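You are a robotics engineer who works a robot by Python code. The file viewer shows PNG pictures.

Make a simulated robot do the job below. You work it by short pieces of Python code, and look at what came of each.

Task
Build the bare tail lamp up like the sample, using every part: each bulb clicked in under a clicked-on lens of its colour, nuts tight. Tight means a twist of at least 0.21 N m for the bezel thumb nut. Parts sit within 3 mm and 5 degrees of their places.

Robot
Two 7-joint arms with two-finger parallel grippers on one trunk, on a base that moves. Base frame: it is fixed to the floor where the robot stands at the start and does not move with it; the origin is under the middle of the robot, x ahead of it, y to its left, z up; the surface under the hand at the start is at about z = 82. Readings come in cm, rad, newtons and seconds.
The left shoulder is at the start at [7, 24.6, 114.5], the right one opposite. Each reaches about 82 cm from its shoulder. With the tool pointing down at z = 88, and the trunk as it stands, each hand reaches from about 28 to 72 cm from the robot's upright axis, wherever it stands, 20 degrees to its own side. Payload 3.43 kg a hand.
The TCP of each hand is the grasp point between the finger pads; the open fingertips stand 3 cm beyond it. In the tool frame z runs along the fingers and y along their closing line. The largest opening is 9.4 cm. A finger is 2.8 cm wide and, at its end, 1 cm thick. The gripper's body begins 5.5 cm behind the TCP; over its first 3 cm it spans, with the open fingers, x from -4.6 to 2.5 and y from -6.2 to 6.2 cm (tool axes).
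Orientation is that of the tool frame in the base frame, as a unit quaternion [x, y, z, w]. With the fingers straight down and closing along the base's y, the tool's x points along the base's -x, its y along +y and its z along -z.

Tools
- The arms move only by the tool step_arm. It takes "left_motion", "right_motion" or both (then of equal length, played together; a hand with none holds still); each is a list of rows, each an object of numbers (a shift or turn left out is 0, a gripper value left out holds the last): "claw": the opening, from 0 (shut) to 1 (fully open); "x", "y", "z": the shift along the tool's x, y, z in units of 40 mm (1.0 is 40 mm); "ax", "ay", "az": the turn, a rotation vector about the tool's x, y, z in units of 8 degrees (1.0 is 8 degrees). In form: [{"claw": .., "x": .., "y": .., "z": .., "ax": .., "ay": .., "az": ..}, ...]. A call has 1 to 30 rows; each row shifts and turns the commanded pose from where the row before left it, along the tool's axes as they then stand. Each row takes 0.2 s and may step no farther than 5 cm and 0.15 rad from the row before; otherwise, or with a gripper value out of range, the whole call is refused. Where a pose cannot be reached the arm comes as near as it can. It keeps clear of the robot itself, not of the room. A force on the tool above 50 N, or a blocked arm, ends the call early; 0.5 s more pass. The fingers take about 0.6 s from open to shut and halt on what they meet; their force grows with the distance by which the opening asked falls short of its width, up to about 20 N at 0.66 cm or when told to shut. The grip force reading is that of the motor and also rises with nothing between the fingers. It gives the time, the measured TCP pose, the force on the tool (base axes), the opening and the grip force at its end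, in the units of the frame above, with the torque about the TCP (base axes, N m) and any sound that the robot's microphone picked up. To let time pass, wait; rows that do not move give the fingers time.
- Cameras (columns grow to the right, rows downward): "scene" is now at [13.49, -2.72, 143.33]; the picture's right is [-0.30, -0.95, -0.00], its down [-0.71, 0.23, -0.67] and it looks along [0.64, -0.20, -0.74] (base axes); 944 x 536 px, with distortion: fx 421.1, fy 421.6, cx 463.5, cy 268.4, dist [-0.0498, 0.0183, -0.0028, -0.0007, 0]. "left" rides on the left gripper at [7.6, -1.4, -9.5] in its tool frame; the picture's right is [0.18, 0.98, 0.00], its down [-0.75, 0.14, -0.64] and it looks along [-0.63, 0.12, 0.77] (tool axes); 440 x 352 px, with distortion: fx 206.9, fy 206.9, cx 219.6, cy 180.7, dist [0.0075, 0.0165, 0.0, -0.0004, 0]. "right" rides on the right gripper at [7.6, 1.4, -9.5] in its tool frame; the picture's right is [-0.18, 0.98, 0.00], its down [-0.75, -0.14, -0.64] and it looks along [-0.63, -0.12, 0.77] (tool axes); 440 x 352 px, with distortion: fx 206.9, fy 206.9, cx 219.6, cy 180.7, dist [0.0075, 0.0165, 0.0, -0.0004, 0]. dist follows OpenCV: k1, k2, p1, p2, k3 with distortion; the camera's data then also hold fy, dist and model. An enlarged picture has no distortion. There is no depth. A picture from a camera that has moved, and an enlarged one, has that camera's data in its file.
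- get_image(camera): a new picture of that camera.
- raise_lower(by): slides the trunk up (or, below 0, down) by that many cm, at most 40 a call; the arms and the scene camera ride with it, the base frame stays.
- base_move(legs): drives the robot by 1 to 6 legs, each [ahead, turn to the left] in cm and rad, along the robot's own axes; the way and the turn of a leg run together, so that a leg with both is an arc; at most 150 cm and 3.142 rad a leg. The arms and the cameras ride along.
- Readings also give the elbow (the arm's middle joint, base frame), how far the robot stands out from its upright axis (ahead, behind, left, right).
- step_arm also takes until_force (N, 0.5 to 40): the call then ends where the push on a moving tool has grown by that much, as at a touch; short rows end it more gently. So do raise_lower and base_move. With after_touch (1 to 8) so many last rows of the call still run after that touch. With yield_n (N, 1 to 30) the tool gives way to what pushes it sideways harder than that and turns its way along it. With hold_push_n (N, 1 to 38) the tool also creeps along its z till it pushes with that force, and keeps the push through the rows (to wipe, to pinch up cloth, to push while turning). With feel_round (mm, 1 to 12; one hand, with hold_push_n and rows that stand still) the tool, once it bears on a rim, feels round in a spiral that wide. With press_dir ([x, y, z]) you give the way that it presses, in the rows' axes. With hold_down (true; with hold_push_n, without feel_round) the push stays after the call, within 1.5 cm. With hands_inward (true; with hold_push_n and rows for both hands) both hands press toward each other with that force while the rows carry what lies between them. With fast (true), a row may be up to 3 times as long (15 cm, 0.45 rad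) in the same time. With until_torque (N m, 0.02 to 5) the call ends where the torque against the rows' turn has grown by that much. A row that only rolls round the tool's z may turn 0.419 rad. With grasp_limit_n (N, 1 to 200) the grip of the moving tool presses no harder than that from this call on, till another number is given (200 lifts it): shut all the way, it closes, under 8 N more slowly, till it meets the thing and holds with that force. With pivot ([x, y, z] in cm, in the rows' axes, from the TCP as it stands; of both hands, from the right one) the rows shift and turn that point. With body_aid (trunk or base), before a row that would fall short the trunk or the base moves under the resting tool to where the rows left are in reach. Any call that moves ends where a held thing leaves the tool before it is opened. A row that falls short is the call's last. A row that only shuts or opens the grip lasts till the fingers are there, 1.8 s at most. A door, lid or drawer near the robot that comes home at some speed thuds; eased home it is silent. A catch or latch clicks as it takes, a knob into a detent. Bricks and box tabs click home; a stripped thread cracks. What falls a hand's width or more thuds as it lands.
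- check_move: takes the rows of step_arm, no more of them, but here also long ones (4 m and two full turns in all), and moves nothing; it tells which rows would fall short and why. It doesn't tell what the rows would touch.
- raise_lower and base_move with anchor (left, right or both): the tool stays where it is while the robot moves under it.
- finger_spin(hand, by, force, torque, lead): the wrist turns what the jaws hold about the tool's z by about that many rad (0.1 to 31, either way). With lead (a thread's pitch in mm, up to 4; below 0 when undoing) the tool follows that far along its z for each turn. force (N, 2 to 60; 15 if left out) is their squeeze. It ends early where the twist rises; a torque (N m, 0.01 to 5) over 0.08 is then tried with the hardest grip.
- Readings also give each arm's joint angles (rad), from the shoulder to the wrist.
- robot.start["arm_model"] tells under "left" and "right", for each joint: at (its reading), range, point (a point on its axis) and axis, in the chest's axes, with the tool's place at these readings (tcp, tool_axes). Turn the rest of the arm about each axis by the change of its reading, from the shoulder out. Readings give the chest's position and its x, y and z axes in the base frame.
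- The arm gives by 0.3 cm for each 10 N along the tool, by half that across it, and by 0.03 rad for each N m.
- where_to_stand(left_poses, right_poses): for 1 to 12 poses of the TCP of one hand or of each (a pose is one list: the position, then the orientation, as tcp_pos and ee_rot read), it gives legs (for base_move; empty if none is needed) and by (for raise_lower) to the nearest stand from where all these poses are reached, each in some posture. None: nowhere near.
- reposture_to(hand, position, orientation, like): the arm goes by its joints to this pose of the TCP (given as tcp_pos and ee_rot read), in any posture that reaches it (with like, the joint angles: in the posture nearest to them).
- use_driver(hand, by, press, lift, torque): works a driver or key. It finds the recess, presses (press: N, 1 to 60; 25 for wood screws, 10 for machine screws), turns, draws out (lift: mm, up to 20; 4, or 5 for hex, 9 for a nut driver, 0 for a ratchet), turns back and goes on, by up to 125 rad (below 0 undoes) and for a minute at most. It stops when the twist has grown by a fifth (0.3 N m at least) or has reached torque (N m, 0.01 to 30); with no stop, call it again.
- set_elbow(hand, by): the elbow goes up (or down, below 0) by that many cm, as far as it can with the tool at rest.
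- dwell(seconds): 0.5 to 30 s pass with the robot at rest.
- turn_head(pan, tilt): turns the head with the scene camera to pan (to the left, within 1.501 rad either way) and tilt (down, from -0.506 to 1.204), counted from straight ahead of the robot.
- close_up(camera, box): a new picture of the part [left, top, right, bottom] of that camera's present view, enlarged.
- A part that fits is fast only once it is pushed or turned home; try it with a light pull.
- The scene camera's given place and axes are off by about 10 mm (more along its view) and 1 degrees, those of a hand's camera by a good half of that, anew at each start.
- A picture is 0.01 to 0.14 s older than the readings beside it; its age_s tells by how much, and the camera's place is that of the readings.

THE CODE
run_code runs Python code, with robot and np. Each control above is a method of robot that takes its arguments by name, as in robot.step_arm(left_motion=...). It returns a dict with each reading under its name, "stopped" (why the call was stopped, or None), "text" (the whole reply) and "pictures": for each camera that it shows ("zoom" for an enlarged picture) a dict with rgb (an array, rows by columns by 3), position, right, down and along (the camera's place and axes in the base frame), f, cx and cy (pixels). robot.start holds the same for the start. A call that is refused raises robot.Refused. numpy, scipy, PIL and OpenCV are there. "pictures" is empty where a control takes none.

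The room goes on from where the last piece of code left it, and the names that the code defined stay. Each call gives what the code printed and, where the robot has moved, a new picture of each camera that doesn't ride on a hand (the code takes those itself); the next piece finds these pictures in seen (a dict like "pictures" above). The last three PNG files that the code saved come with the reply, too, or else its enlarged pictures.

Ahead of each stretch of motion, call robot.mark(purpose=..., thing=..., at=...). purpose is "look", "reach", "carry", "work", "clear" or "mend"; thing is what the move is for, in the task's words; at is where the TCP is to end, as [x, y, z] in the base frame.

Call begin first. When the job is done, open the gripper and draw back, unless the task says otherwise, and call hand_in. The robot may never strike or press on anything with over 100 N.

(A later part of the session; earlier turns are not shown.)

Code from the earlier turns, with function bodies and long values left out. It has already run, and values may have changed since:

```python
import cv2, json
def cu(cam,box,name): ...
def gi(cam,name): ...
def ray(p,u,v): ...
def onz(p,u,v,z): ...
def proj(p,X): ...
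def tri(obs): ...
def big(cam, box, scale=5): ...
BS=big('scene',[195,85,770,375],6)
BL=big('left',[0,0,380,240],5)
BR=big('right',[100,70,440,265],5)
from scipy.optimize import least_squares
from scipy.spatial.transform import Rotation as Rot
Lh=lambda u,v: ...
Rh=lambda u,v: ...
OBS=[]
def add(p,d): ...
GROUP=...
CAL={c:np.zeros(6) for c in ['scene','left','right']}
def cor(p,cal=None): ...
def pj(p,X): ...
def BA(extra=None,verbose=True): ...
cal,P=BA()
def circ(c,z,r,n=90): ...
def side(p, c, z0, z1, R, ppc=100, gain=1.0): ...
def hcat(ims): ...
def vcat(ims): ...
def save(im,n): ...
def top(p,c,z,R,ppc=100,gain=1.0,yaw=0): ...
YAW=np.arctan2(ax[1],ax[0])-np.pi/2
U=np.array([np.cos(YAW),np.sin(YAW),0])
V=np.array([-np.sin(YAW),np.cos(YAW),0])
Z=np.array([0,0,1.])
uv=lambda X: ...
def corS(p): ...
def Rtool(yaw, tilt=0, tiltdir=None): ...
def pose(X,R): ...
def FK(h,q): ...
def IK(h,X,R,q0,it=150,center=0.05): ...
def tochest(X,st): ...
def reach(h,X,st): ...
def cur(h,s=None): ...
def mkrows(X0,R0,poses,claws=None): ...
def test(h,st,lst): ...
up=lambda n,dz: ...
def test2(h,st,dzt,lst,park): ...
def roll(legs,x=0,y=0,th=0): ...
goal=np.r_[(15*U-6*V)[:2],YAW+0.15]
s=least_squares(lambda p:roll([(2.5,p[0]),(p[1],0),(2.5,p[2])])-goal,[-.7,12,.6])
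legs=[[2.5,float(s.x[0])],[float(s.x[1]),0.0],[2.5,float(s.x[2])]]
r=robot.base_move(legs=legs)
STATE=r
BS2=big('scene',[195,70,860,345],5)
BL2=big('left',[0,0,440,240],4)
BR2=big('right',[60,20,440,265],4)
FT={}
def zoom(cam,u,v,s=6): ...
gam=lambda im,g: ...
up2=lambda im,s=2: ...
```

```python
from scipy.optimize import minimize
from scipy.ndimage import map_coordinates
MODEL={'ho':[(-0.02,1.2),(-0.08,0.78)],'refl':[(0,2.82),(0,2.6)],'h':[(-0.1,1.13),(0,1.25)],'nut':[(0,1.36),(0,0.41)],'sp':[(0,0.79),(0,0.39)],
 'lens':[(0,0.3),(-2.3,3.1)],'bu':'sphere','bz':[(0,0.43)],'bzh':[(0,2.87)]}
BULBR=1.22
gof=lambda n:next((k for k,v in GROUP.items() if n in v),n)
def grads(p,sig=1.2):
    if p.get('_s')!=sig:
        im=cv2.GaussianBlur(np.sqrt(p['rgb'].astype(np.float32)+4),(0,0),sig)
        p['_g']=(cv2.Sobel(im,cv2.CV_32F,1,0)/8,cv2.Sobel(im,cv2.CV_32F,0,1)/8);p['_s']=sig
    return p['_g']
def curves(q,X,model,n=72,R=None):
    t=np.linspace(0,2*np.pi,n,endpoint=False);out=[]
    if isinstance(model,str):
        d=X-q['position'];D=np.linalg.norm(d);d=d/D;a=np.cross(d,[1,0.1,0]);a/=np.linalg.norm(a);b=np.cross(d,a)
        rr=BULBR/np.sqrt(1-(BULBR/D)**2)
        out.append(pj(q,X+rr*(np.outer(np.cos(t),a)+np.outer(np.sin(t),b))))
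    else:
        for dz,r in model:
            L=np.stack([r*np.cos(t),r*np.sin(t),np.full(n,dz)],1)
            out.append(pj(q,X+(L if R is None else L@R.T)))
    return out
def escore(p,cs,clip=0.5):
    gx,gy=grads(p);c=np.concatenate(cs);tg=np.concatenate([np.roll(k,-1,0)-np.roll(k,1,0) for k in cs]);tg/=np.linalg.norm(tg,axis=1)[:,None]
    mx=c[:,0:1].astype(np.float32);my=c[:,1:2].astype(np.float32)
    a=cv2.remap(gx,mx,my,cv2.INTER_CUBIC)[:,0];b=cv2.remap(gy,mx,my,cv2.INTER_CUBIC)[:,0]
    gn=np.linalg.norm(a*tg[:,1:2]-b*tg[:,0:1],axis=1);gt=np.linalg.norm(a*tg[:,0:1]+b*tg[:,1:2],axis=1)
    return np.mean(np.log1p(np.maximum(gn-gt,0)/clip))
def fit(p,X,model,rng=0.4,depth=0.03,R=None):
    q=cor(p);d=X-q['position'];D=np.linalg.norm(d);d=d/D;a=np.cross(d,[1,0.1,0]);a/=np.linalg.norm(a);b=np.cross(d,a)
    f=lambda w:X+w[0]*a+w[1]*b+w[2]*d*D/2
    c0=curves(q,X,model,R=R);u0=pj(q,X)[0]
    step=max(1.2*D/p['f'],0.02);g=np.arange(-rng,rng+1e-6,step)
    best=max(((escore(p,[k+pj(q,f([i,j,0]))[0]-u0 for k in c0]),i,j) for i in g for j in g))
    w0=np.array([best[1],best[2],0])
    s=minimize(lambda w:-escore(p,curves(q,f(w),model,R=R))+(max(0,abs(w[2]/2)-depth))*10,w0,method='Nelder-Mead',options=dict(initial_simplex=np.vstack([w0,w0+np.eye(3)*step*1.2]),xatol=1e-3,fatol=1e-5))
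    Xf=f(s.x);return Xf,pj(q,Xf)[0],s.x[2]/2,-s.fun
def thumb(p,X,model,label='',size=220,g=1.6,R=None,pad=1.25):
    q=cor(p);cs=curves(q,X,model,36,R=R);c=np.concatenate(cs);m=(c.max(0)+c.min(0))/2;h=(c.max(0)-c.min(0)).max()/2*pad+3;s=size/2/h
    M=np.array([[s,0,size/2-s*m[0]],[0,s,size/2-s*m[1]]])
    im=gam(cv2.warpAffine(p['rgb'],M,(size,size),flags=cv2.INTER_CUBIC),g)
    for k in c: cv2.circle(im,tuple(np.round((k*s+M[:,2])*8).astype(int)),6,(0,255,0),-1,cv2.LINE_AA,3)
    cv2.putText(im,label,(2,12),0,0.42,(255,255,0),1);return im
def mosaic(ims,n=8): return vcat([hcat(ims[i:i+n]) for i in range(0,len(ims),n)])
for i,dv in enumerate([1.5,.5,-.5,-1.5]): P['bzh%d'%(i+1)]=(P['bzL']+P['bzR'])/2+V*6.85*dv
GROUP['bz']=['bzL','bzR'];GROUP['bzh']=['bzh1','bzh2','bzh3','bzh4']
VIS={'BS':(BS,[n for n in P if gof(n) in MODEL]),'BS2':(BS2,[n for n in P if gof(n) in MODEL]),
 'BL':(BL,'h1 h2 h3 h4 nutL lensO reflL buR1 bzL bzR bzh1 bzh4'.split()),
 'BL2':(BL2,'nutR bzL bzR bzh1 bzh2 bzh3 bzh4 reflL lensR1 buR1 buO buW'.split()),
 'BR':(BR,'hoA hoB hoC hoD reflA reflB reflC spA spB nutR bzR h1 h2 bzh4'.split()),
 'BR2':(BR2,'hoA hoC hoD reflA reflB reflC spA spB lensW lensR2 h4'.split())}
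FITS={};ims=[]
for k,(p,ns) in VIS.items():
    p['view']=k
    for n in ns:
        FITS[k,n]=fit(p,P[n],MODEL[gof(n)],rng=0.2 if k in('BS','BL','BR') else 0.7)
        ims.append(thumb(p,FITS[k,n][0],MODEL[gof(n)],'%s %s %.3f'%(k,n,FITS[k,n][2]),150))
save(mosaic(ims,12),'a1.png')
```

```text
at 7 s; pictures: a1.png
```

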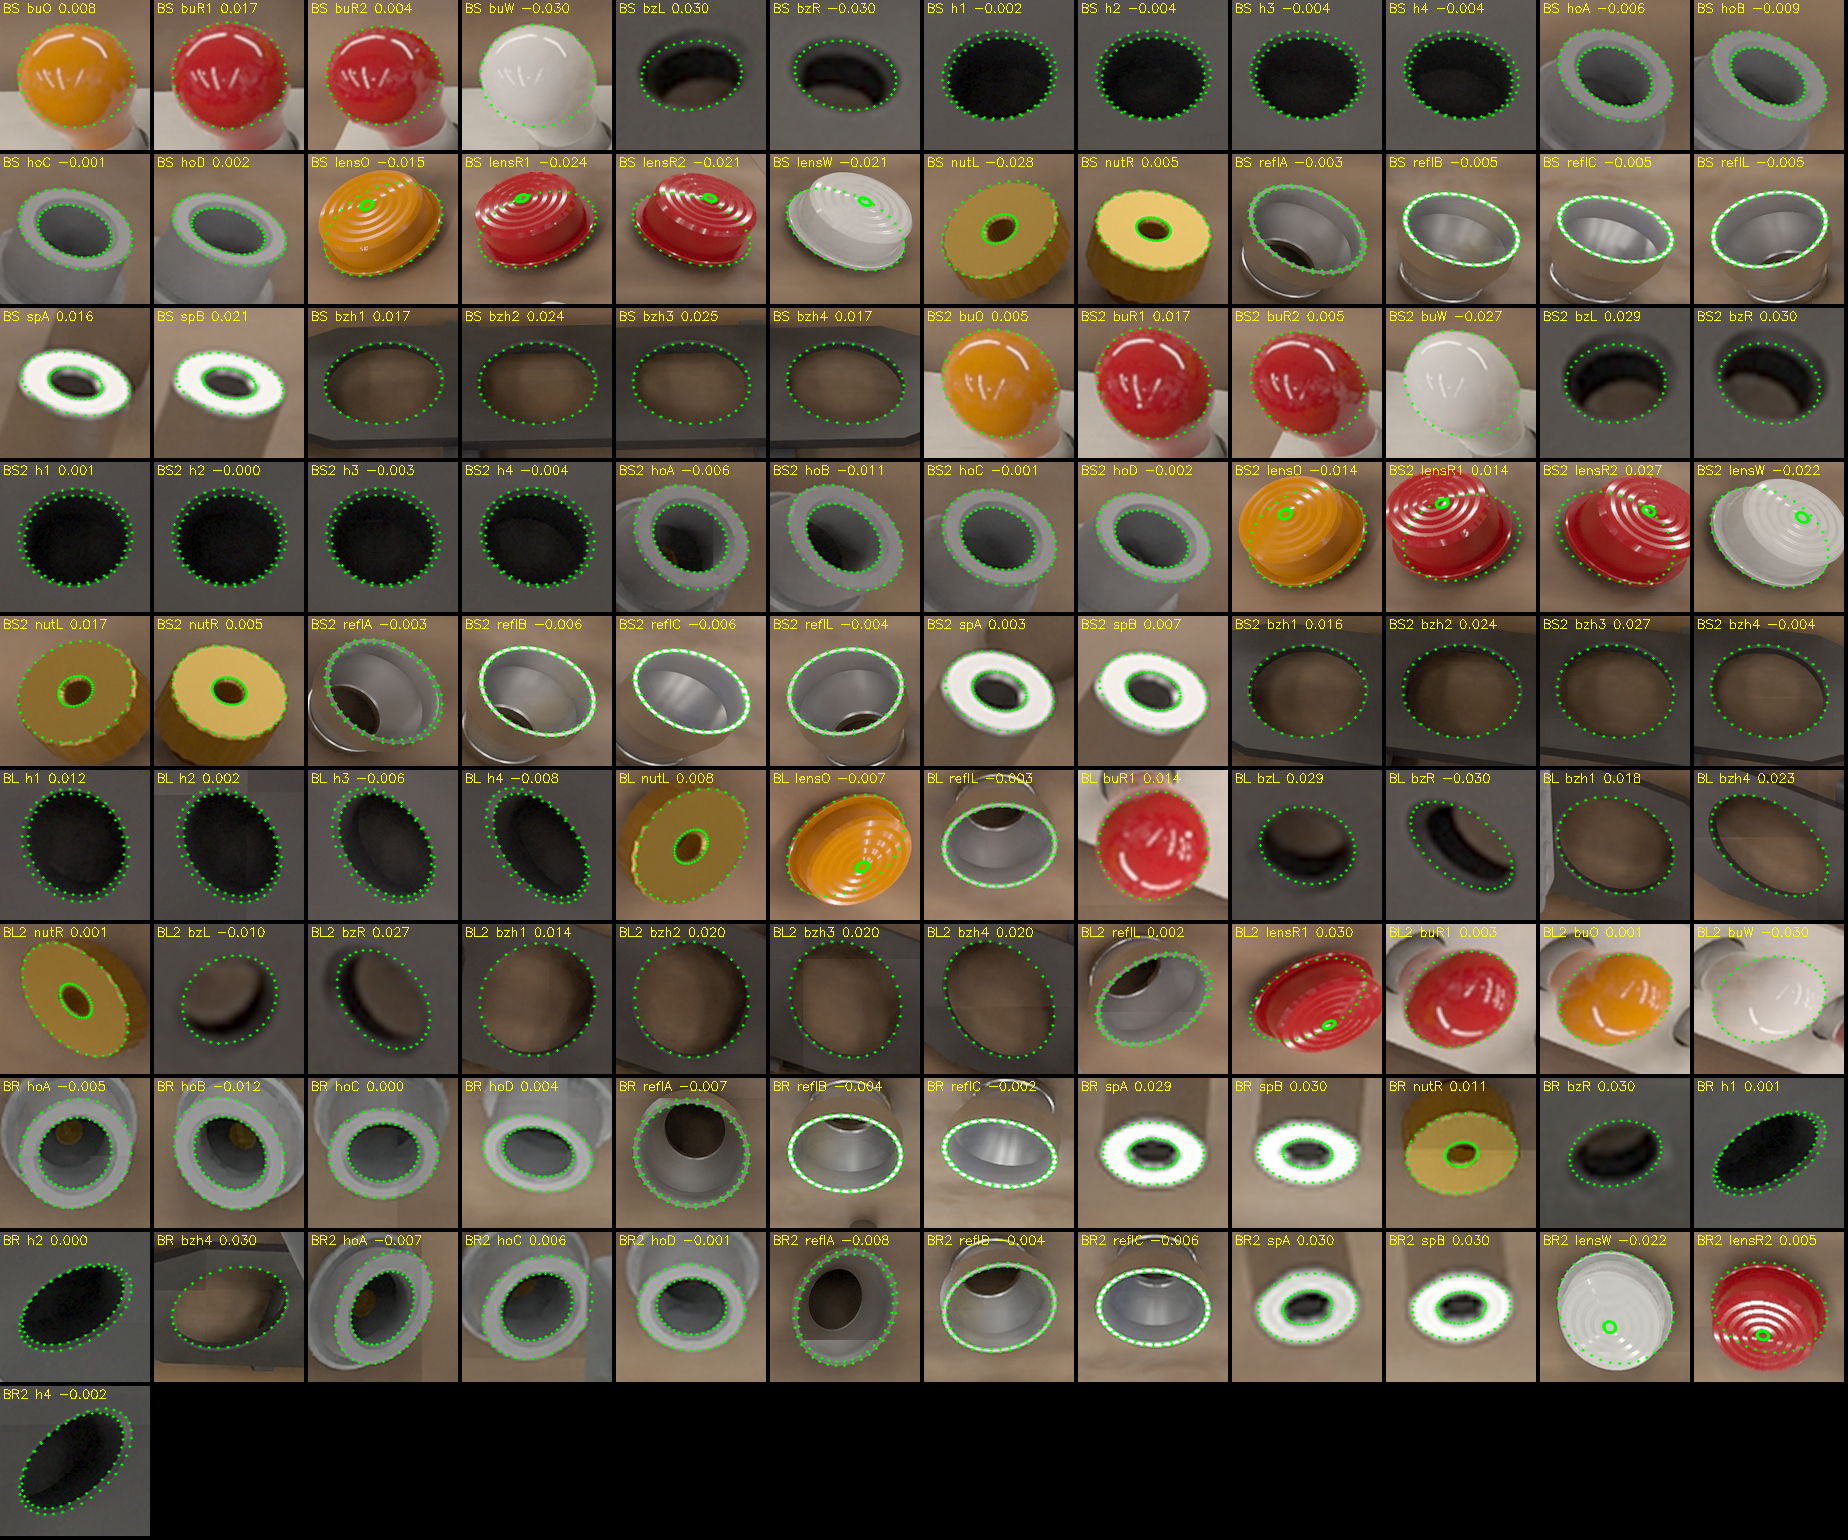

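```python
MAN=[o for o in OBS if gof(o[1]) in('b','stud','sgB','sgT','lens','bz') ]
OBS=[]
for (k,n),f in FITS.items():
    if gof(n) in('ho','refl','h','nut','sp','bu') and n!='buW' and (k,n)!=('BR2','hoC'): OBS.append((VIS[k][0],n,*f[1]))
    if n=='buW' and k in('BS','BS2'): OBS.append((VIS[k][0],n,*f[1]))
OBS+=MAN
add(BL2,dict(studL=(1385,100),bLF=(1294,239),sgBR=(305,480),sgTR=(188,575),sgBL=(1043,689),sgTL=(1071,800),bzR=(389,241),bzL=(1077,479)))
add(BR2,dict(bRN=(1157,111),bRF=(1094,321),studR=(1333,274),sgBR=(954,703),sgTR=(1003,815),lensW=(477,392),lensR2=(453,633)))
def nomcam(h):
    s=-1 if h=='left' else 1;a=np.radians(10.63)*s;t=np.radians(40.02)
    rad=np.array([np.cos(a),np.sin(a),0])
    right=np.array([-np.sin(a),np.cos(a),0]);along=-np.sin(t)*rad+np.cos(t)*Z;down=np.cross(along,right)
    return dict(position=7.7*rad+[0,0,-9.52],right=right,down=down,along=along,cam=h)
print(nomcam('left'),nomcam('right'))
intool=lambda p:{**{k:v for k,v in p.items()},**nomcam(p['cam'])}
FING=[]
for k,sy,pts,w in [('La',-1,[(553,120),(571,548)],9.41),('Lb',1,[(434,128),(262,490)],9.41),('Ra',-1,[(398,105),(622,519)],9.42),('Rb',1,[(337,95),(319,609)],9.42)]:
    for sx,(u,v) in zip([1,-1],pts): FING.append((intool(FT[k]),sx,sy,w,(u-.5)/2,(v-.5)/2))
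VE={}
def cor(p,cal=None,ve=None):
    e=(cal or CAL)[p['cam']]+(VE if ve is None else ve).get(p.get('view'),0)
    R=np.stack([p['right'],p['down'],p['along']],1)
    U_,_,Vt=np.linalg.svd(R);R=U_@Vt
    R2=R@Rot.from_rotvec(e[3:]).as_matrix()
    q=dict(p);q['position']=np.array(p['position'])+R@e[:3];q['right'],q['down'],q['along']=R2.T
    return q
FP=np.array([1.2,0.0,3.0])
def BA(verbose=True,sv=(0.06,0.001)):
    from scipy.sparse import lil_matrix
    names=sorted({o[1] for o in OBS});gs=sorted({gof(n) for n in names});cams=['scene','left','right'];views=sorted({o[0]['view'] for o in OBS})
    x0=np.concatenate([CAL[c] for c in cams]+[FP]+[VE.get(v,np.zeros(6)) for v in views]+[P[n][:2] for n in names]+[[np.mean([P[n][2] for n in names if gof(n)==G])] for G in gs])
    i1=21;i2=i1+6*len(views);i3=i2+2*len(names)
    ci=np.array([cams.index(o[0]['cam']) for o in OBS]);vi=np.array([views.index(o[0]['view']) for o in OBS]);ni=np.array([names.index(o[1]) for o in OBS]);gi_=np.array([gs.index(gof(o[1])) for o in OBS])
    R0=Rot.from_matrix(np.array([np.stack([o[0]['right'],o[0]['down'],o[0]['along']],1) for o in OBS])).as_matrix();C0=np.array([o[0]['position'] for o in OBS])
    nuv=np.array([[(o[2]-o[0]['cx'])/o[0]['f'],(o[3]-o[0]['cy'])/o[0]['f']] for o in OBS])
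    D=np.array([np.linalg.norm(P[o[1]]-o[0]['position']) for o in OBS]);ff=np.array([o[0]['f'] for o in OBS])
    sig=np.hypot(np.array([1.2 if gof(o[1]) in('b','stud','sgB','sgT','lens','bz','bu') else 0.6 for o in OBS])/ff,0.012/D)
    def res(x):
        e=x[:18].reshape(3,6)[ci]+x[i1:i2].reshape(-1,6)[vi]
        X=np.c_[x[i2:i3].reshape(-1,2)[ni],x[i3:][gi_]]
        c=np.einsum('nji,nj->ni',R0,X-C0)-e[:,:3];c=Rot.from_rotvec(e[:,3:]).inv().apply(c)
        r=[((c[:,:2]/c[:,2:]-nuv)/sig[:,None]).ravel()]
        cal={c:x[6*i:6*i+6] for i,c in enumerate(cams)}
        for p,sx,sy,w,u,v in FING: r.append((pj(cor(p,cal,{}),np.array([sx*x[18],sy*(w/2+x[19]),x[20]]))[0]-[u,v])/2.0)
        r.append(x[:6]/np.array([.6,.6,1,.012,.012,.012]));r.append(x[6:18]/np.tile([.35,.35,.5,.007,.007,.007],2))
        r.append((x[18:21]-[1.3,0.05,3.0])/[.3,.15,.04]);r.append(x[i1:i2]/np.tile([sv[0]]*3+[sv[1]]*3,len(views)))
        return np.concatenate(r)
    s=least_squares(res,x0,loss='soft_l1',f_scale=2.5,x_scale='jac');x=s.x
    for i,c in enumerate(cams):CAL[c]=x[6*i:6*i+6]
    FP[:]=x[18:21]
    for i,v in enumerate(views):VE[v]=x[i1+6*i:i1+6*i+6]
    for i,n in enumerate(names):P[n]=np.r_[x[i2+2*i:i2+2*i+2],x[i3+gs.index(gof(n))]]
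    if verbose:
        r=res(x);ro=r[:2*len(OBS)].reshape(-1,2)
        print('rms',np.sqrt((ro**2).mean()).round(2),[(o[0]['view'],o[1],e.round(1)) for o,e in zip(OBS,ro) if np.linalg.norm(e)>3])
        print('fing',(r[2*len(OBS):2*len(OBS)+2*len(FING)]*2).round(1),FP)
        sd=np.sqrt(np.diag(np.linalg.inv(s.jac.T@s.jac)))
        for i,c in enumerate(cams): print(c,CAL[c][:3],np.degrees(CAL[c][3:]),'sd',sd[6*i:6*i+3],np.degrees(sd[6*i+3:6*i+6]))
        for v in views[-8:]: print(v,VE[v][:3],np.degrees(VE[v][3:]))
BA()
for k,v in P.items(): print(k,v.round(2),end='; ')
```

```text
{'position': array([ 7.568, -1.42 , -9.52 ]), 'right': array([0.184, 0.983, 0.   ]), 'down': array([-0.753,  0.141, -0.643]), 'along': array([-0.632,  0.119,  0.766]), 'cam': 'left'} {'position': array([ 7.568,  1.42 , -9.52 ]), 'right': array([-0.184,  0.983,  0.   ]), 'down': array([-0.753, -0.141, -0.643]), 'along': array([-0.632, -0.119,  0.766]), 'cam': 'right'}
rms 0.35 []
fing [ 0.  -0.5  0.4 -0.7  0.  -0.  -0.4  1.1 -0.5 -0.2  0.8  2.9 -0.3  0.8  0.1 -3.8] [1.407 0.135 2.993]
scene [ 1.136  0.333 -0.847] [-0.3   -0.355 -1.094] sd [0.097 0.103 0.183] [0.094 0.073 0.071]
left [ 0.207 -0.392 -0.101] [-0.365 -0.137 -0.184] sd [0.027 0.045 0.205] [0.126 0.087 0.071]
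right [ 0.368 -0.217  1.738] [0.372 0.159 0.657] sd [0.027 0.043 0.184] [0.102 0.095 0.067]
BL [-0.012 -0.048  0.009] [ 0.027 -0.029  0.013]
BL2 [ 0.016  0.059 -0.01 ] [-0.038  0.027 -0.03 ]
BR [0.022 0.015 0.   ] [-0.015  0.022  0.04 ]
BR2 [-0.014 -0.02   0.012] [ 0.024 -0.021  0.002]
BS [ 0.013 -0.017 -0.002] [ 0.002 -0.004 -0.004]
BS2 [-0.004  0.02  -0.001] [-0.004  0.001 -0.002]
bLF [64.83 -0.74 83.17]; bLN [56.32  1.45 83.17]; bRF [ 54.7  -40.17  83.17]; bRN [ 46.21 -37.99  83.17]; buO [73.23 13.44 86.17]; buR1 [71.86  8.12 86.17]; buR2 [75.95 24.07 86.17]; buW [74.54 18.73 86.17]; bzL [76.02 -7.62 84.02]; bzR [ 67.83 -39.52  84.02]; h1 [58.05 -9.5  86.23]; h2 [ 56.36 -16.07  86.23]; h3 [ 54.67 -22.64  86.23]; h4 [ 52.98 -29.21  86.23]; hoA [ 42.58 -43.57  84.91]; hoB [ 36.54 -58.93  84.91]; hoC [ 54.81 -49.62  84.91]; hoD [ 61.78 -68.15  84.91]; lensO [61.71 22.4  85.35]; lensR1 [86.1  21.05 85.35]; lensR2 [ 61.61 -77.42  85.35]; lensW [ 48.17 -69.8   85.35]; nutL [54.01 14.43 84.23]; nutR [ 65.75 -44.47  84.23]; reflA [ 43.43 -52.12  85.81]; reflB [ 66.32 -58.65  85.81]; reflC [ 73.64 -73.62  85.81]; reflL [80.47  5.13 85.81]; rkF [73.86  5.56 83.32]; rkN [69.95  6.57 83.32]; sgBL [90.86 -5.91 82.4 ]; sgBR [ 80.09 -48.17  82.4 ]; sgTL [90.83 -5.93 92.19]; sgTR [ 80.07 -48.19  92.19]; spA [ 76.14 -60.41  86.16]; spB [ 80.74 -64.72  86.16]; studL [59.6  -3.41 91.62]; studR [ 51.4  -35.29  91.62]; bzh1 [ 74.8  -13.88  83.99]; bzh2 [ 73.05 -20.5   83.99]; bzh3 [ 71.31 -27.13  83.99]; bzh4 [ 69.56 -33.75  83.99];
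at 7 s; pictures: none, as the robot has not moved
```

```python
from scipy.spatial.transform import Slerp
ax=P['h1'][:2]-P['h4'][:2]; YAW=np.arctan2(ax[1],ax[0])-np.pi/2; print(np.degrees(YAW))
U=np.array([np.cos(YAW),np.sin(YAW),0]);V=np.array([-np.sin(YAW),np.cos(YAW),0])
RT=lambda yaw,tilt=0:Rtool(YAW+np.radians(yaw),np.radians(tilt))
def spline(pts,rad):
    # polyline with rounded corners, densely sampled
    pts=[np.array(p,float) for p in pts];out=[pts[0]]
    for i in range(1,len(pts)-1):
        a,b,c=pts[i-1],pts[i],pts[i+1];la=np.linalg.norm(b-a);lc=np.linalg.norm(c-b)
        ra=min(rad,la*(0.8 if i==1 else 0.5));rc=min(rad,lc*(0.8 if i==len(pts)-2 else 0.5))
        p0=b+(a-b)/max(la,1e-9)*ra;p2=b+(c-b)/max(lc,1e-9)*rc
        out+=list(np.linspace(out[-1],p0,30)[1:])
        for t in np.linspace(0,1,30)[1:]: out.append((1-t)**2*p0+2*t*(1-t)*b+t*t*p2)
    out+=list(np.linspace(out[-1],pts[-1],30)[1:]);return np.array(out)
def ease(n,k=0.3):
    t=np.linspace(0,1,400);v=np.minimum(1,np.minimum(t,1-t)/k+0.12);s=np.cumsum(v);s=(s-s[0])/(s[-1]-s[0]);return np.interp(np.arange(1,n+1)/n,t,s)
def path(h,pts,R1=None,claw=None,n=None,vmax=4.0,rad=7,rwin=(0,1),cwin=(0,0.6),start=None):
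    X0,R0=start or cur(h);R1=R0 if R1 is None else R1
    c=spline([X0]+list(pts),rad);s=np.r_[0,np.cumsum(np.linalg.norm(np.diff(c,axis=0),axis=1))]
    rv=Rot.from_matrix(R0.T@R1).as_rotvec();ang=np.linalg.norm(rv)
    if n is None: n=int(min(30,max(2,np.ceil(s[-1]/vmax*1.35),np.ceil(ang/0.125*1.35/(rwin[1]-rwin[0])))))
    e=ease(n);ps=[];cl=[];c0=STATE[h+'_grip_width']/9.41
    for k in e:
        X=np.array([np.interp(k*s[-1],s,c[:,j]) for j in range(3)]);w=np.clip((k-rwin[0])/(rwin[1]-rwin[0]),0,1)
        ps.append((X,R0@Rot.from_rotvec(rv*w).as_matrix()))
        cl.append(None if claw is None else float(np.clip(claw/9.41,0,1)) if k>=cwin[0] else None)
    return mkrows(X0,R0,ps,cl)
def brief(r,hs=('left','right')):
    print('t',r['t'],'stopped:',r['stopped'])
    for h in hs:
        X,R=cur(h,r);print(' ',h,X,'yaw %.1f'%(np.degrees(np.arctan2(-R[1,0],-R[0,0])-YAW)),'z',R[:,2],'F',r[h+'_force'],'M',r[h+'_moment'],'w',r[h+'_grip_width'],'gf',r[h+'_grip_force'],'elb',r[h+'_elbow'],'q',r[h+'_joint angles'])
    known=('t:','left_','right_','trunk travel','robot x','stands out','chest ','head pan')
    ex=[l for l in r['text'].split('\n') if not l.startswith(known)]
    print('  trunk',r['trunk travel left (down, up)'],ex)
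def go(L=None,R=None,check=True,**kw):
    global STATE
    a={}
    if L:a['left_motion']=L
    if R:a['right_motion']=R
    if check:
        t=robot.check_move(**a)['text']
        if 'every row is in reach' not in t: raise RuntimeError(t)
    r=robot.step_arm(**a,**kw);STATE=r;brief(r,[h for h,m in(('left',L),('right',R)) if m]);return r
def both(la,ra):
    n=max(len(path('left',**la)),len(path('right',**ra)))
    return dict(L=path('left',n=n,**la),R=path('right',n=n,**ra))
robot.mark(purpose='reach',thing='grey bulb holder',at=list(P['hoB']+[0,0,7]))
r=go(**both(dict(pts=[P['buO']+[0,0,20],P['buO']+[0,0,8]],R1=RT(-15),claw=4.2,rad=14),dict(pts=[P['hoB']+[0,0,7]],R1=RT(10),claw=4.4)))
```

```text
-14.422644379474004
t 11.0 stopped: None
  left [73.18 13.5  94.24] yaw -14.9 z [-0.004 -0.001 -1.   ] F [0.6, -0.3, -0.6] M [0.04, 0.02, -0.01] w 4.22 gf 0.1 elb [45.73, 26.25, 127.91] q [2.218, 0.564, 0.494, 1.449, -0.504, -1.26, 0.332]
  right [ 36.53 -58.97  92.05] yaw 9.8 z [-0.002  0.    -1.   ] F [0.4, 0.1, -0.2] M [0.03, 0.01, 0.0] w 4.4 gf 0.1 elb [31.84, -41.27, 139.01] q [2.662, 0.089, -0.792, 2.304, 0.74, -0.588, -1.164]
  trunk [-72.5, 11.5] ["left joints allow a turn about the tool's z of: [3.665, -3.491]", "right joints allow a turn about the tool's z of: [4.363, -2.618]"]
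at 11 s; pictures: scene
```

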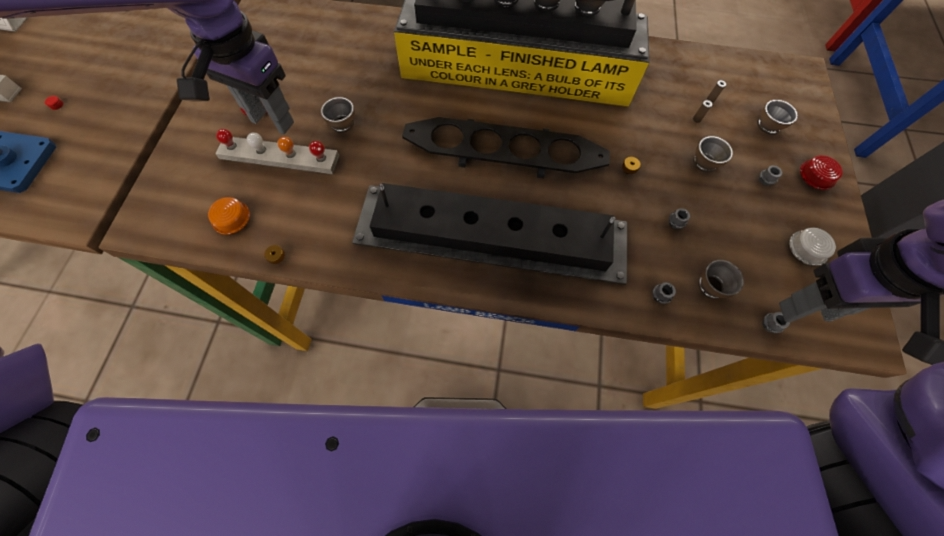

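```python
NV=[0]
def camnow(cam):
    p=robot.get_image(camera=cam)['pictures'][cam];p['cam']=cam;NV[0]+=1;p['view']='v%03d%s'%(NV[0],cam[0]);return p
def shot(full,X,rad):
    # close-up round X, rad cm wide
    q=cor(full);u,v=proj(q,X)[0];D=(X-q['position'])@q['along'];px=full['f']*rad/D*np.linalg.norm(X-q['position'])/D
    H=full['rgb'].shape[0];s=float(np.clip(H/2/px,1.2,6));p=zoom(full['cam'],u,v,s);p['view']=full['view'];return p
RAD={'ho':2,'refl':3.6,'h':2,'nut':2,'sp':1.5,'lens':4,'bu':2,'bz':1.5,'bzh':3.6}
def measure(full,names,rng=0.4,addobs=True):
    ims=[];out={}
    for n in names:
        G=gof(n);p=shot(full,P[n],RAD[G]);Xf,px,dd,sc=fit(p,P[n],MODEL[G],rng)
        Xz=onz(cor(p),*px,P[n][2]);out[n]=(p,Xf,Xz,px)
        print(' ',full['view'],n,'dxy',(Xz-P[n])[:2].round(3),'depth %.3f sc %.2f'%(dd,sc))
        ims.append(thumb(p,Xf,MODEL[G],n,260))
        if addobs:OBS.append((p,n,*px))
    return ims,out
fr=camnow('right');fl=camnow('left')
i1,o1=measure(fr,['hoB','hoA','reflA'],addobs=False);i2,o2=measure(fl,['buO','buR1','buW','buR2'],addobs=False)
save(vcat([hcat([up2(fr['rgb']),up2(fl['rgb'])]),hcat([cv2.resize(i,(240,240)) for i in i1+i2])]),'a1.png')
```

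```text
v001r hoB dxy [-0.037  0.009] depth 0.001 sc 1.22
  v001r hoA dxy [-0.035  0.007] depth -0.001 sc 1.23
  v001r reflA dxy [-0.031  0.014] depth 0.005 sc 0.82
  v002l buO dxy [-0.059  0.221] depth 0.011 sc 1.03
  v002l buR1 dxy [-0.064  0.261] depth -0.005 sc 0.86
  v002l buW dxy [-0.088  0.193] depth -0.019 sc 0.91
  v002l buR2 dxy [-0.115  0.139] depth 0.023 sc 0.91
at 11 s; pictures: a1.png
```

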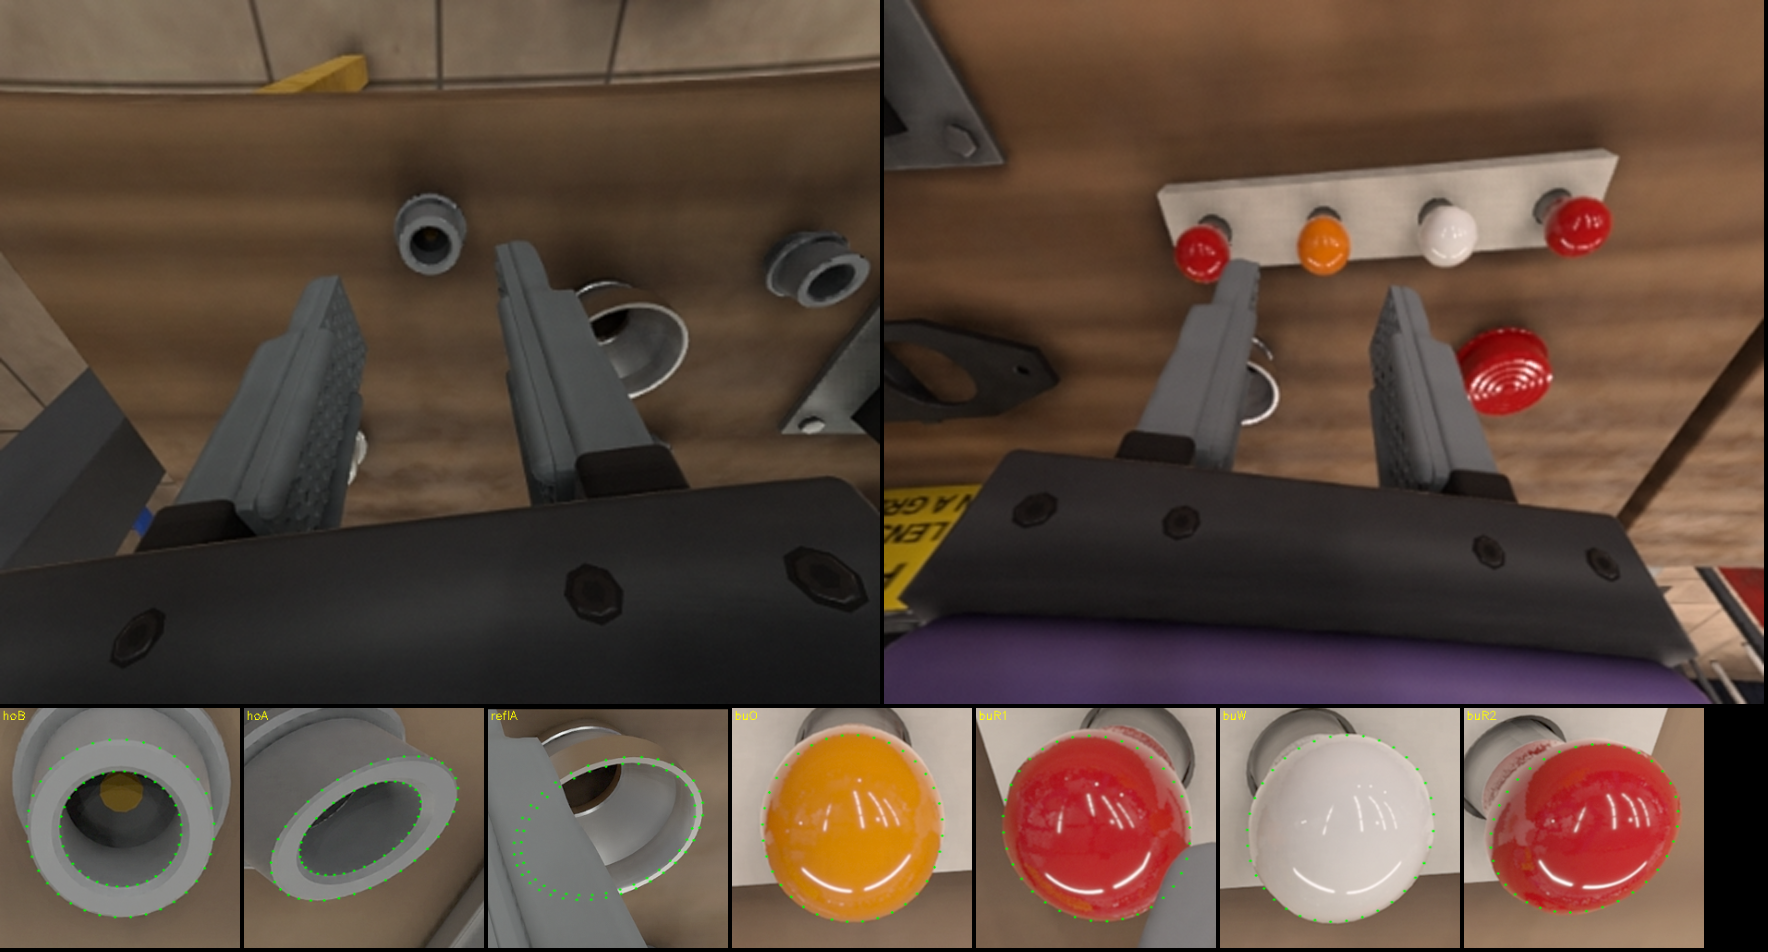

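```python
for o in (o1,o2):
    for n,(p,Xf,Xz,px) in o.items(): OBS.append((p,n,*px))
BA()
def toolcam(h,full): # camera in the tool frame, for things held
    return cor(intool(full),ve={})
def tcp_from(full):
    # TCP pose that belongs to a hand picture
    n=nomcam(full['cam']);Rc=Rot.from_matrix(np.stack([full['right'],full['down'],full['along']],1)).as_matrix();Rn=np.stack([n['right'],n['down'],n['along']],1)
    R=Rc@Rn.T;return np.array(full['position'])-R@n['position'],R
print(tcp_from(fr)[0],cur('right')[0],tcp_from(fl)[0],cur('left')[0])
def seen_tool(p,px,z,h):
    # place of a seen point relative to the present TCP reading
    X,R=cur(h);q=cor(intool(p),ve={});o,d=ray(q,*px);o=X+R@o;d=R@d;return o+d*(z-o[2])/d[2]
T=seen_tool(o1['hoB'][0],o1['hoB'][3],P['hoB'][2],'right');print(T,P['hoB'])
robot.mark(purpose='reach',thing='grey bulb holder',at=[T[0],T[1],86.75])
rows=path('right',[[T[0],T[1],89],[T[0],T[1],86.75]],R1=RT(10),vmax=2.0)
r=go(R=rows+[dict(claw=0.0)])
fr=camnow('right');save(up2(fr['rgb']),'a1.png')
```

```text
rms 0.35 []
fing [ 0.2 -0.7  0.4 -0.9 -0.3 -0.1 -0.7  1.  -0.6 -0.5  0.5  2.8  0.1  1.1  0.2 -3.4] [1.392 0.085 2.989]
scene [ 1.093  0.357 -0.784] [-0.33  -0.37  -1.126] sd [0.09  0.096 0.175] [0.084 0.066 0.06 ]
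left [ 0.193 -0.398  0.042] [-0.335 -0.091 -0.187] sd [0.025 0.041 0.18 ] [0.109 0.079 0.063]
right [ 0.362 -0.227  1.872] [0.408 0.171 0.622] sd [0.024 0.04  0.161] [0.091 0.085 0.057]
BL [ 0.027 -0.06  -0.001] [ 0.031 -0.02   0.01 ]
BL2 [ 0.036  0.056 -0.001] [-0.035  0.037 -0.033]
BR [ 0.024  0.006 -0.016] [-0.012  0.027  0.039]
BR2 [-0.013 -0.019  0.018] [ 0.021 -0.018 -0.001]
BS [ 0.01  -0.    -0.019] [-0.001 -0.005 -0.004]
BS2 [-0.001  0.004  0.016] [-0.001  0.003 -0.003]
v001r [-0.013 -0.008  0.033] [ 0.002 -0.008 -0.004]
v002l [-0.039  0.055 -0.011] [-0.014 -0.011  0.003]
[ 36.454 -59.012  92.018] [ 36.53 -58.97  92.05] [73.176 13.513 94.171] [73.18 13.5  94.24]
[ 36.697 -58.925  84.727] [ 36.593 -58.966  84.727]
t 12.7 stopped: None
  right [ 36.69 -58.89  86.69] yaw 10.3 z [ 0.004 -0.    -1.   ] F [0.4, -0.5, 0.6] M [0.0, 0.01, 0.0] w 2.24 gf 20.5 elb [32.98, -46.3, 136.43] q [2.567, 0.26, -0.714, 2.265, 0.724, -0.389, -1.267]
  trunk [-72.5, 11.5] ["right joints allow a turn about the tool's z of: [4.538, -3.142]"]
at 13 s; pictures: scene, a1.png
```

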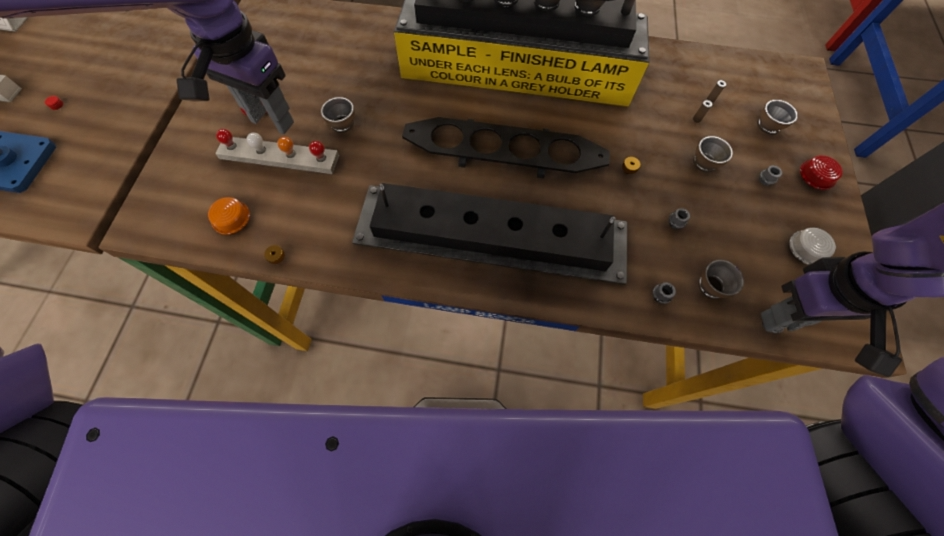

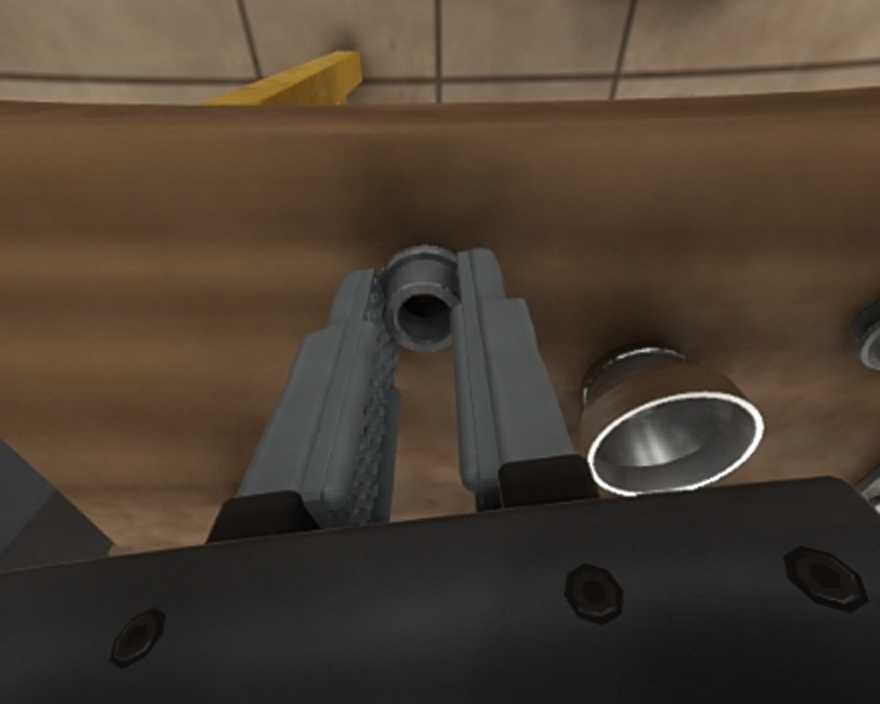

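```python
def inhand(full,G,guess,rng=0.35,Rm=None,model=None):
    # fit a held part in the tool frame; guess is its reference point in tool axes
    h=full['cam'];ft=intool(full);ft.pop('view',None);ft['view']=None
    p=shot(ft,np.array(guess,float),RAD[G]);p=intool(p);p['view']=None
    Rm=np.diag([-1.,1,-1]) if Rm is None else Rm;model=MODEL[G] if model is None else model
    Xf,px,dd,sc=fit(p,np.array(guess,float),model,rng,R=Rm)
    Xz=onz(cor(p),*px,guess[2]);print('  in hand: by size',Xf,'by height',Xz,'sc %.2f'%sc)
    return Xf,Xz,thumb(p,Xf,model,'held '+G,260,R=Rm),p
zt=cur('right')[0][2]-P['hoB'][2];print(zt,P['h1'])
Xf,Xz,im,p=inhand(fr,'ho',[0,0,zt])
robot.mark(purpose='carry',thing='grey bulb holder',at=list(P['h1']+[0,0,10]))
X=cur('right')[0]
r=go(R=path('right',[[X[0],X[1],98],np.r_[P['h4'][:2],99.5],np.r_[P['h1'][:2],98.5],np.r_[P['h1'][:2],96]],R1=RT(40),rwin=(0.1,0.9)))
fr=camnow('right');i1,o1=measure(fr,['h1','h2'],addobs=False)
Xf2,Xz2,im2,p=inhand(fr,'ho',[0,0,zt])
save(hcat([up2(fr['rgb']),vcat([hcat(i1),hcat([im,im2])])]),'a1.png')
```

```text
1.9626307590781948 [58.113 -9.435 86.043]
  in hand: by size [0.061 0.    1.94 ] by height [ 0.046 -0.004  1.963] sc 0.65
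t 17.8 stopped: None
  right [58.29 -9.48 95.94] yaw 40.0 z [-0.002 -0.002 -1.   ] F [-0.1, 0.3, 0.6] M [-0.03, -0.03, 0.01] w 2.24 gf 19.5 elb [38.32, -28.47, 133.57] q [2.421, -0.234, 0.682, 1.583, -0.093, -1.042, 0.63]
  trunk [-72.5, 11.5] ["right joints allow a turn about the tool's z of: [0.175, -4.887]"]
  v004r h1 dxy [ 0.02  -0.092] depth -0.004 sc 0.85
  v004r h2 dxy [ 0.038 -0.089] depth -0.003 sc 0.89
  in hand: by size [0.06  0.003 1.941] by height [ 0.046 -0.001  1.963] sc 0.72
at 18 s; pictures: scene, a1.png
```

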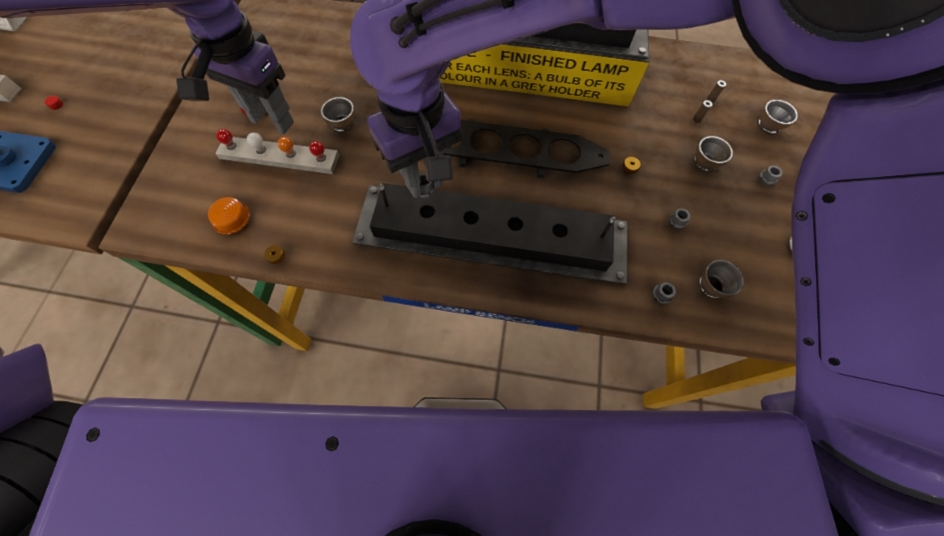

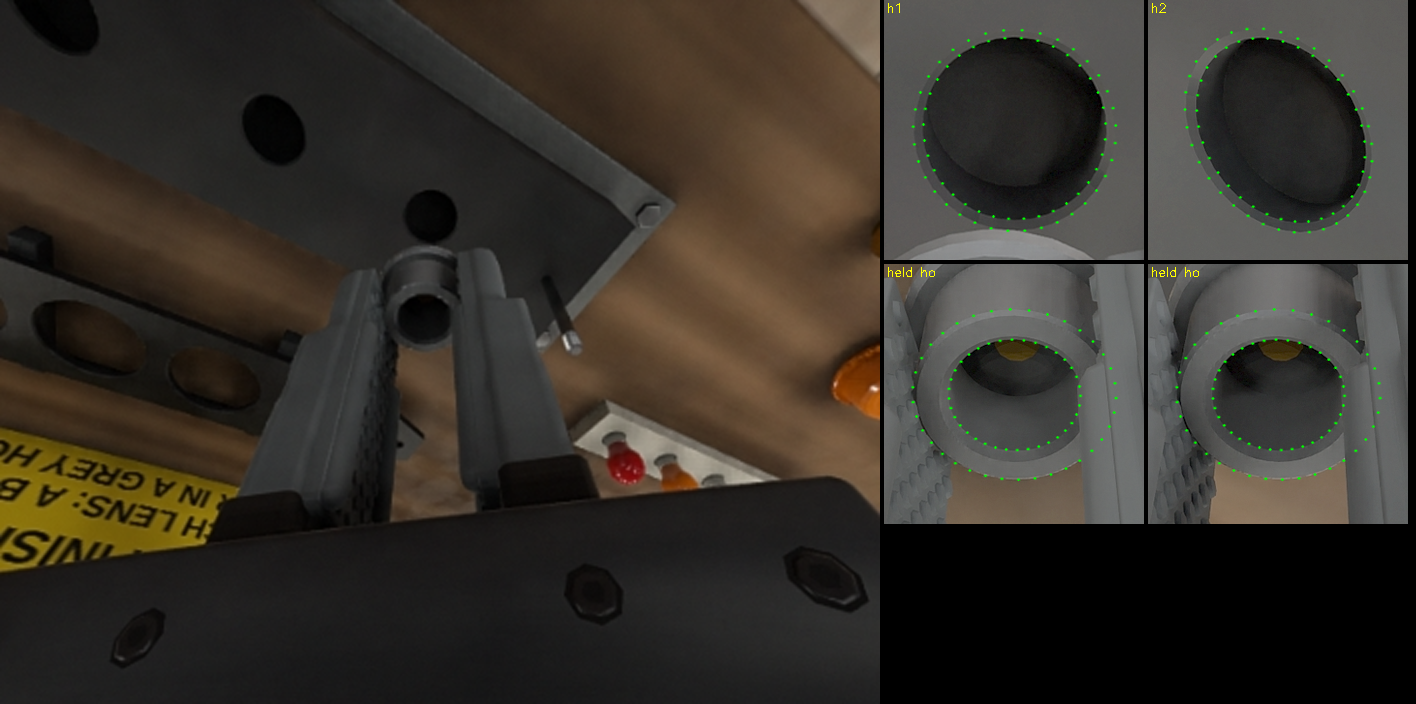

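```python
for n,(p,Xf,Xz,px) in o1.items(): OBS.append((p,n,*px))
BA(False)
held=np.array([0.05,0.0,1.95])
X,R=cur('right')
T=seen_tool(o1['h1'][0],o1['h1'][3],P['h1'][2],'right');T2=seen_tool(o1['h2'][0],o1['h2'][3],P['h2'][2],'right');print(T,P['h1'],T2-P['h2'])
G=T-RT(40)@held;print(G)
r=go(R=path('right',[[G[0],G[1],93],[G[0],G[1],91.1]],R1=RT(40),vmax=2.0))
fr=camnow('right');i1,o1=measure(fr,['h2'],addobs=False)
T2=seen_tool(o1['h2'][0],o1['h2'][3],P['h2'][2],'right');X,R=cur('right');print('left to go',T2+P['h1']-P['h2']-(X+R@held))
save(hcat([up2(fr['rgb']),i1[0]]),'a1.png')
```

```text
[58.266 -9.384 85.984] [58.157 -9.462 85.984] [0.083 0.066 0.   ]
[58.311 -9.362 87.934]
t 19.2 stopped: None
  right [58.16 -9.47 91.02] yaw 40.0 z [-0.002 -0.002 -1.   ] F [-0.5, -0.9, -0.4] M [0.01, 0.03, 0.03] w 2.24 gf 19.8 elb [40.1, -28.11, 130.9] q [2.302, -0.257, 0.661, 1.571, -0.216, -0.946, 0.663]
  trunk [-72.5, 11.5] ["right joints allow a turn about the tool's z of: [0.175, -4.363]"]
  v005r h2 dxy [-0.109  0.057] depth -0.008 sc 0.95
left to go [ 0.026  0.01  -3.087]
at 19 s; pictures: scene, a1.png
```

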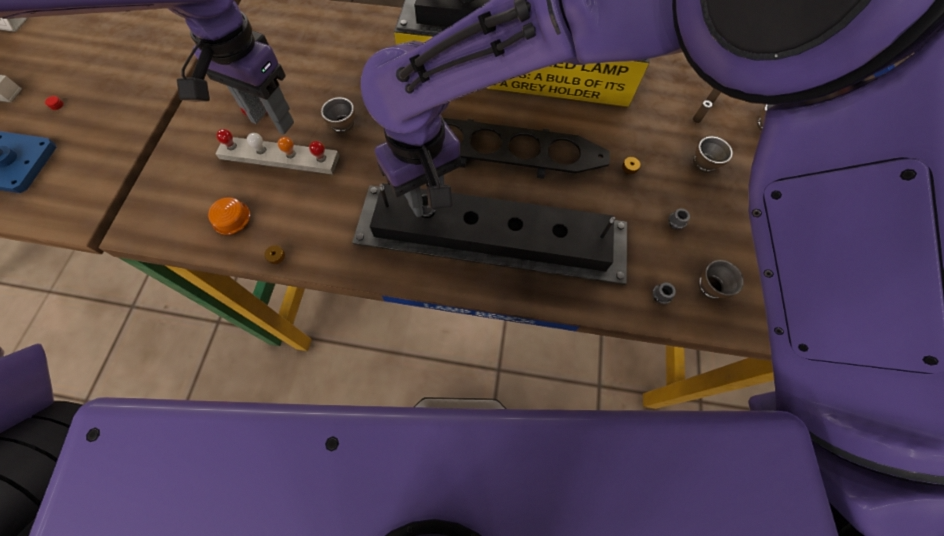

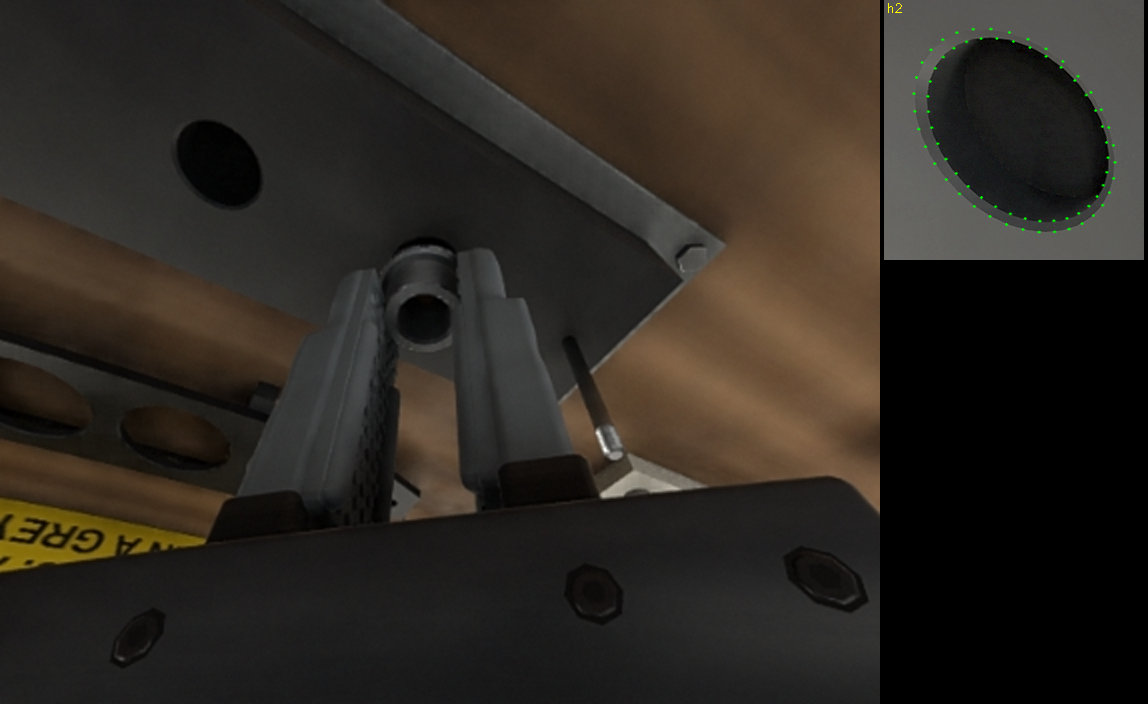

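```python
for n,(p,Xf,Xz,px) in o1.items(): OBS.append((p,n,*px))
def line(h,d,n):
    X,R=cur(h);v=R.T@np.array(d,float)/4/n;return [dict(x=float(v[0]),y=float(v[1]),z=float(v[2])) for _ in range(n)]
robot.mark(purpose='work',thing='grey bulb holder',at=[58.2,-9.46,89.6])
r=go(R=line('right',[0.026,0.01,-0.3],1)+line('right',[0,0,-1.8],9),until_force=14)
fr=camnow('right');Xf2,Xz2,im2,p=inhand(fr,'ho',[0,0,1.95]);print(tcp_from(fr)[0])
s=camnow('scene');z=shot(s,P['h1'],5)
save(hcat([up2(fr['rgb']),z['rgb']]),'a1.png')
```

```text
t 22.0 stopped: stopped in row 10 (right hand): the force on the tool changed by as much as was asked; the commanded pose now lies on the row's line, as far along as the tool got
  right [58.33 -9.23 89.61] yaw 40.0 z [-0.002 -0.002 -1.   ] F [-1.6, -0.4, 2.6] M [-0.02, 0.01, 0.03] w 2.25 gf 20.0 elb [41.12, -28.68, 130.2] q [2.25, -0.248, 0.668, 1.555, -0.281, -0.937, 0.696]
  trunk [-72.6, 11.4] ["right joints allow a turn about the tool's z of: [0.349, -4.363]", "stopped in row 10 (right hand): the force on the tool changed by as much as was asked; the commanded pose now lies on the row's line, as far along as the tool got"]
  in hand: by size [0.03  0.001 1.972] by height [0.044 0.004 1.95 ] sc 0.82
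[58.363 -9.416 89.555]
at 22 s; pictures: scene, a1.png
```

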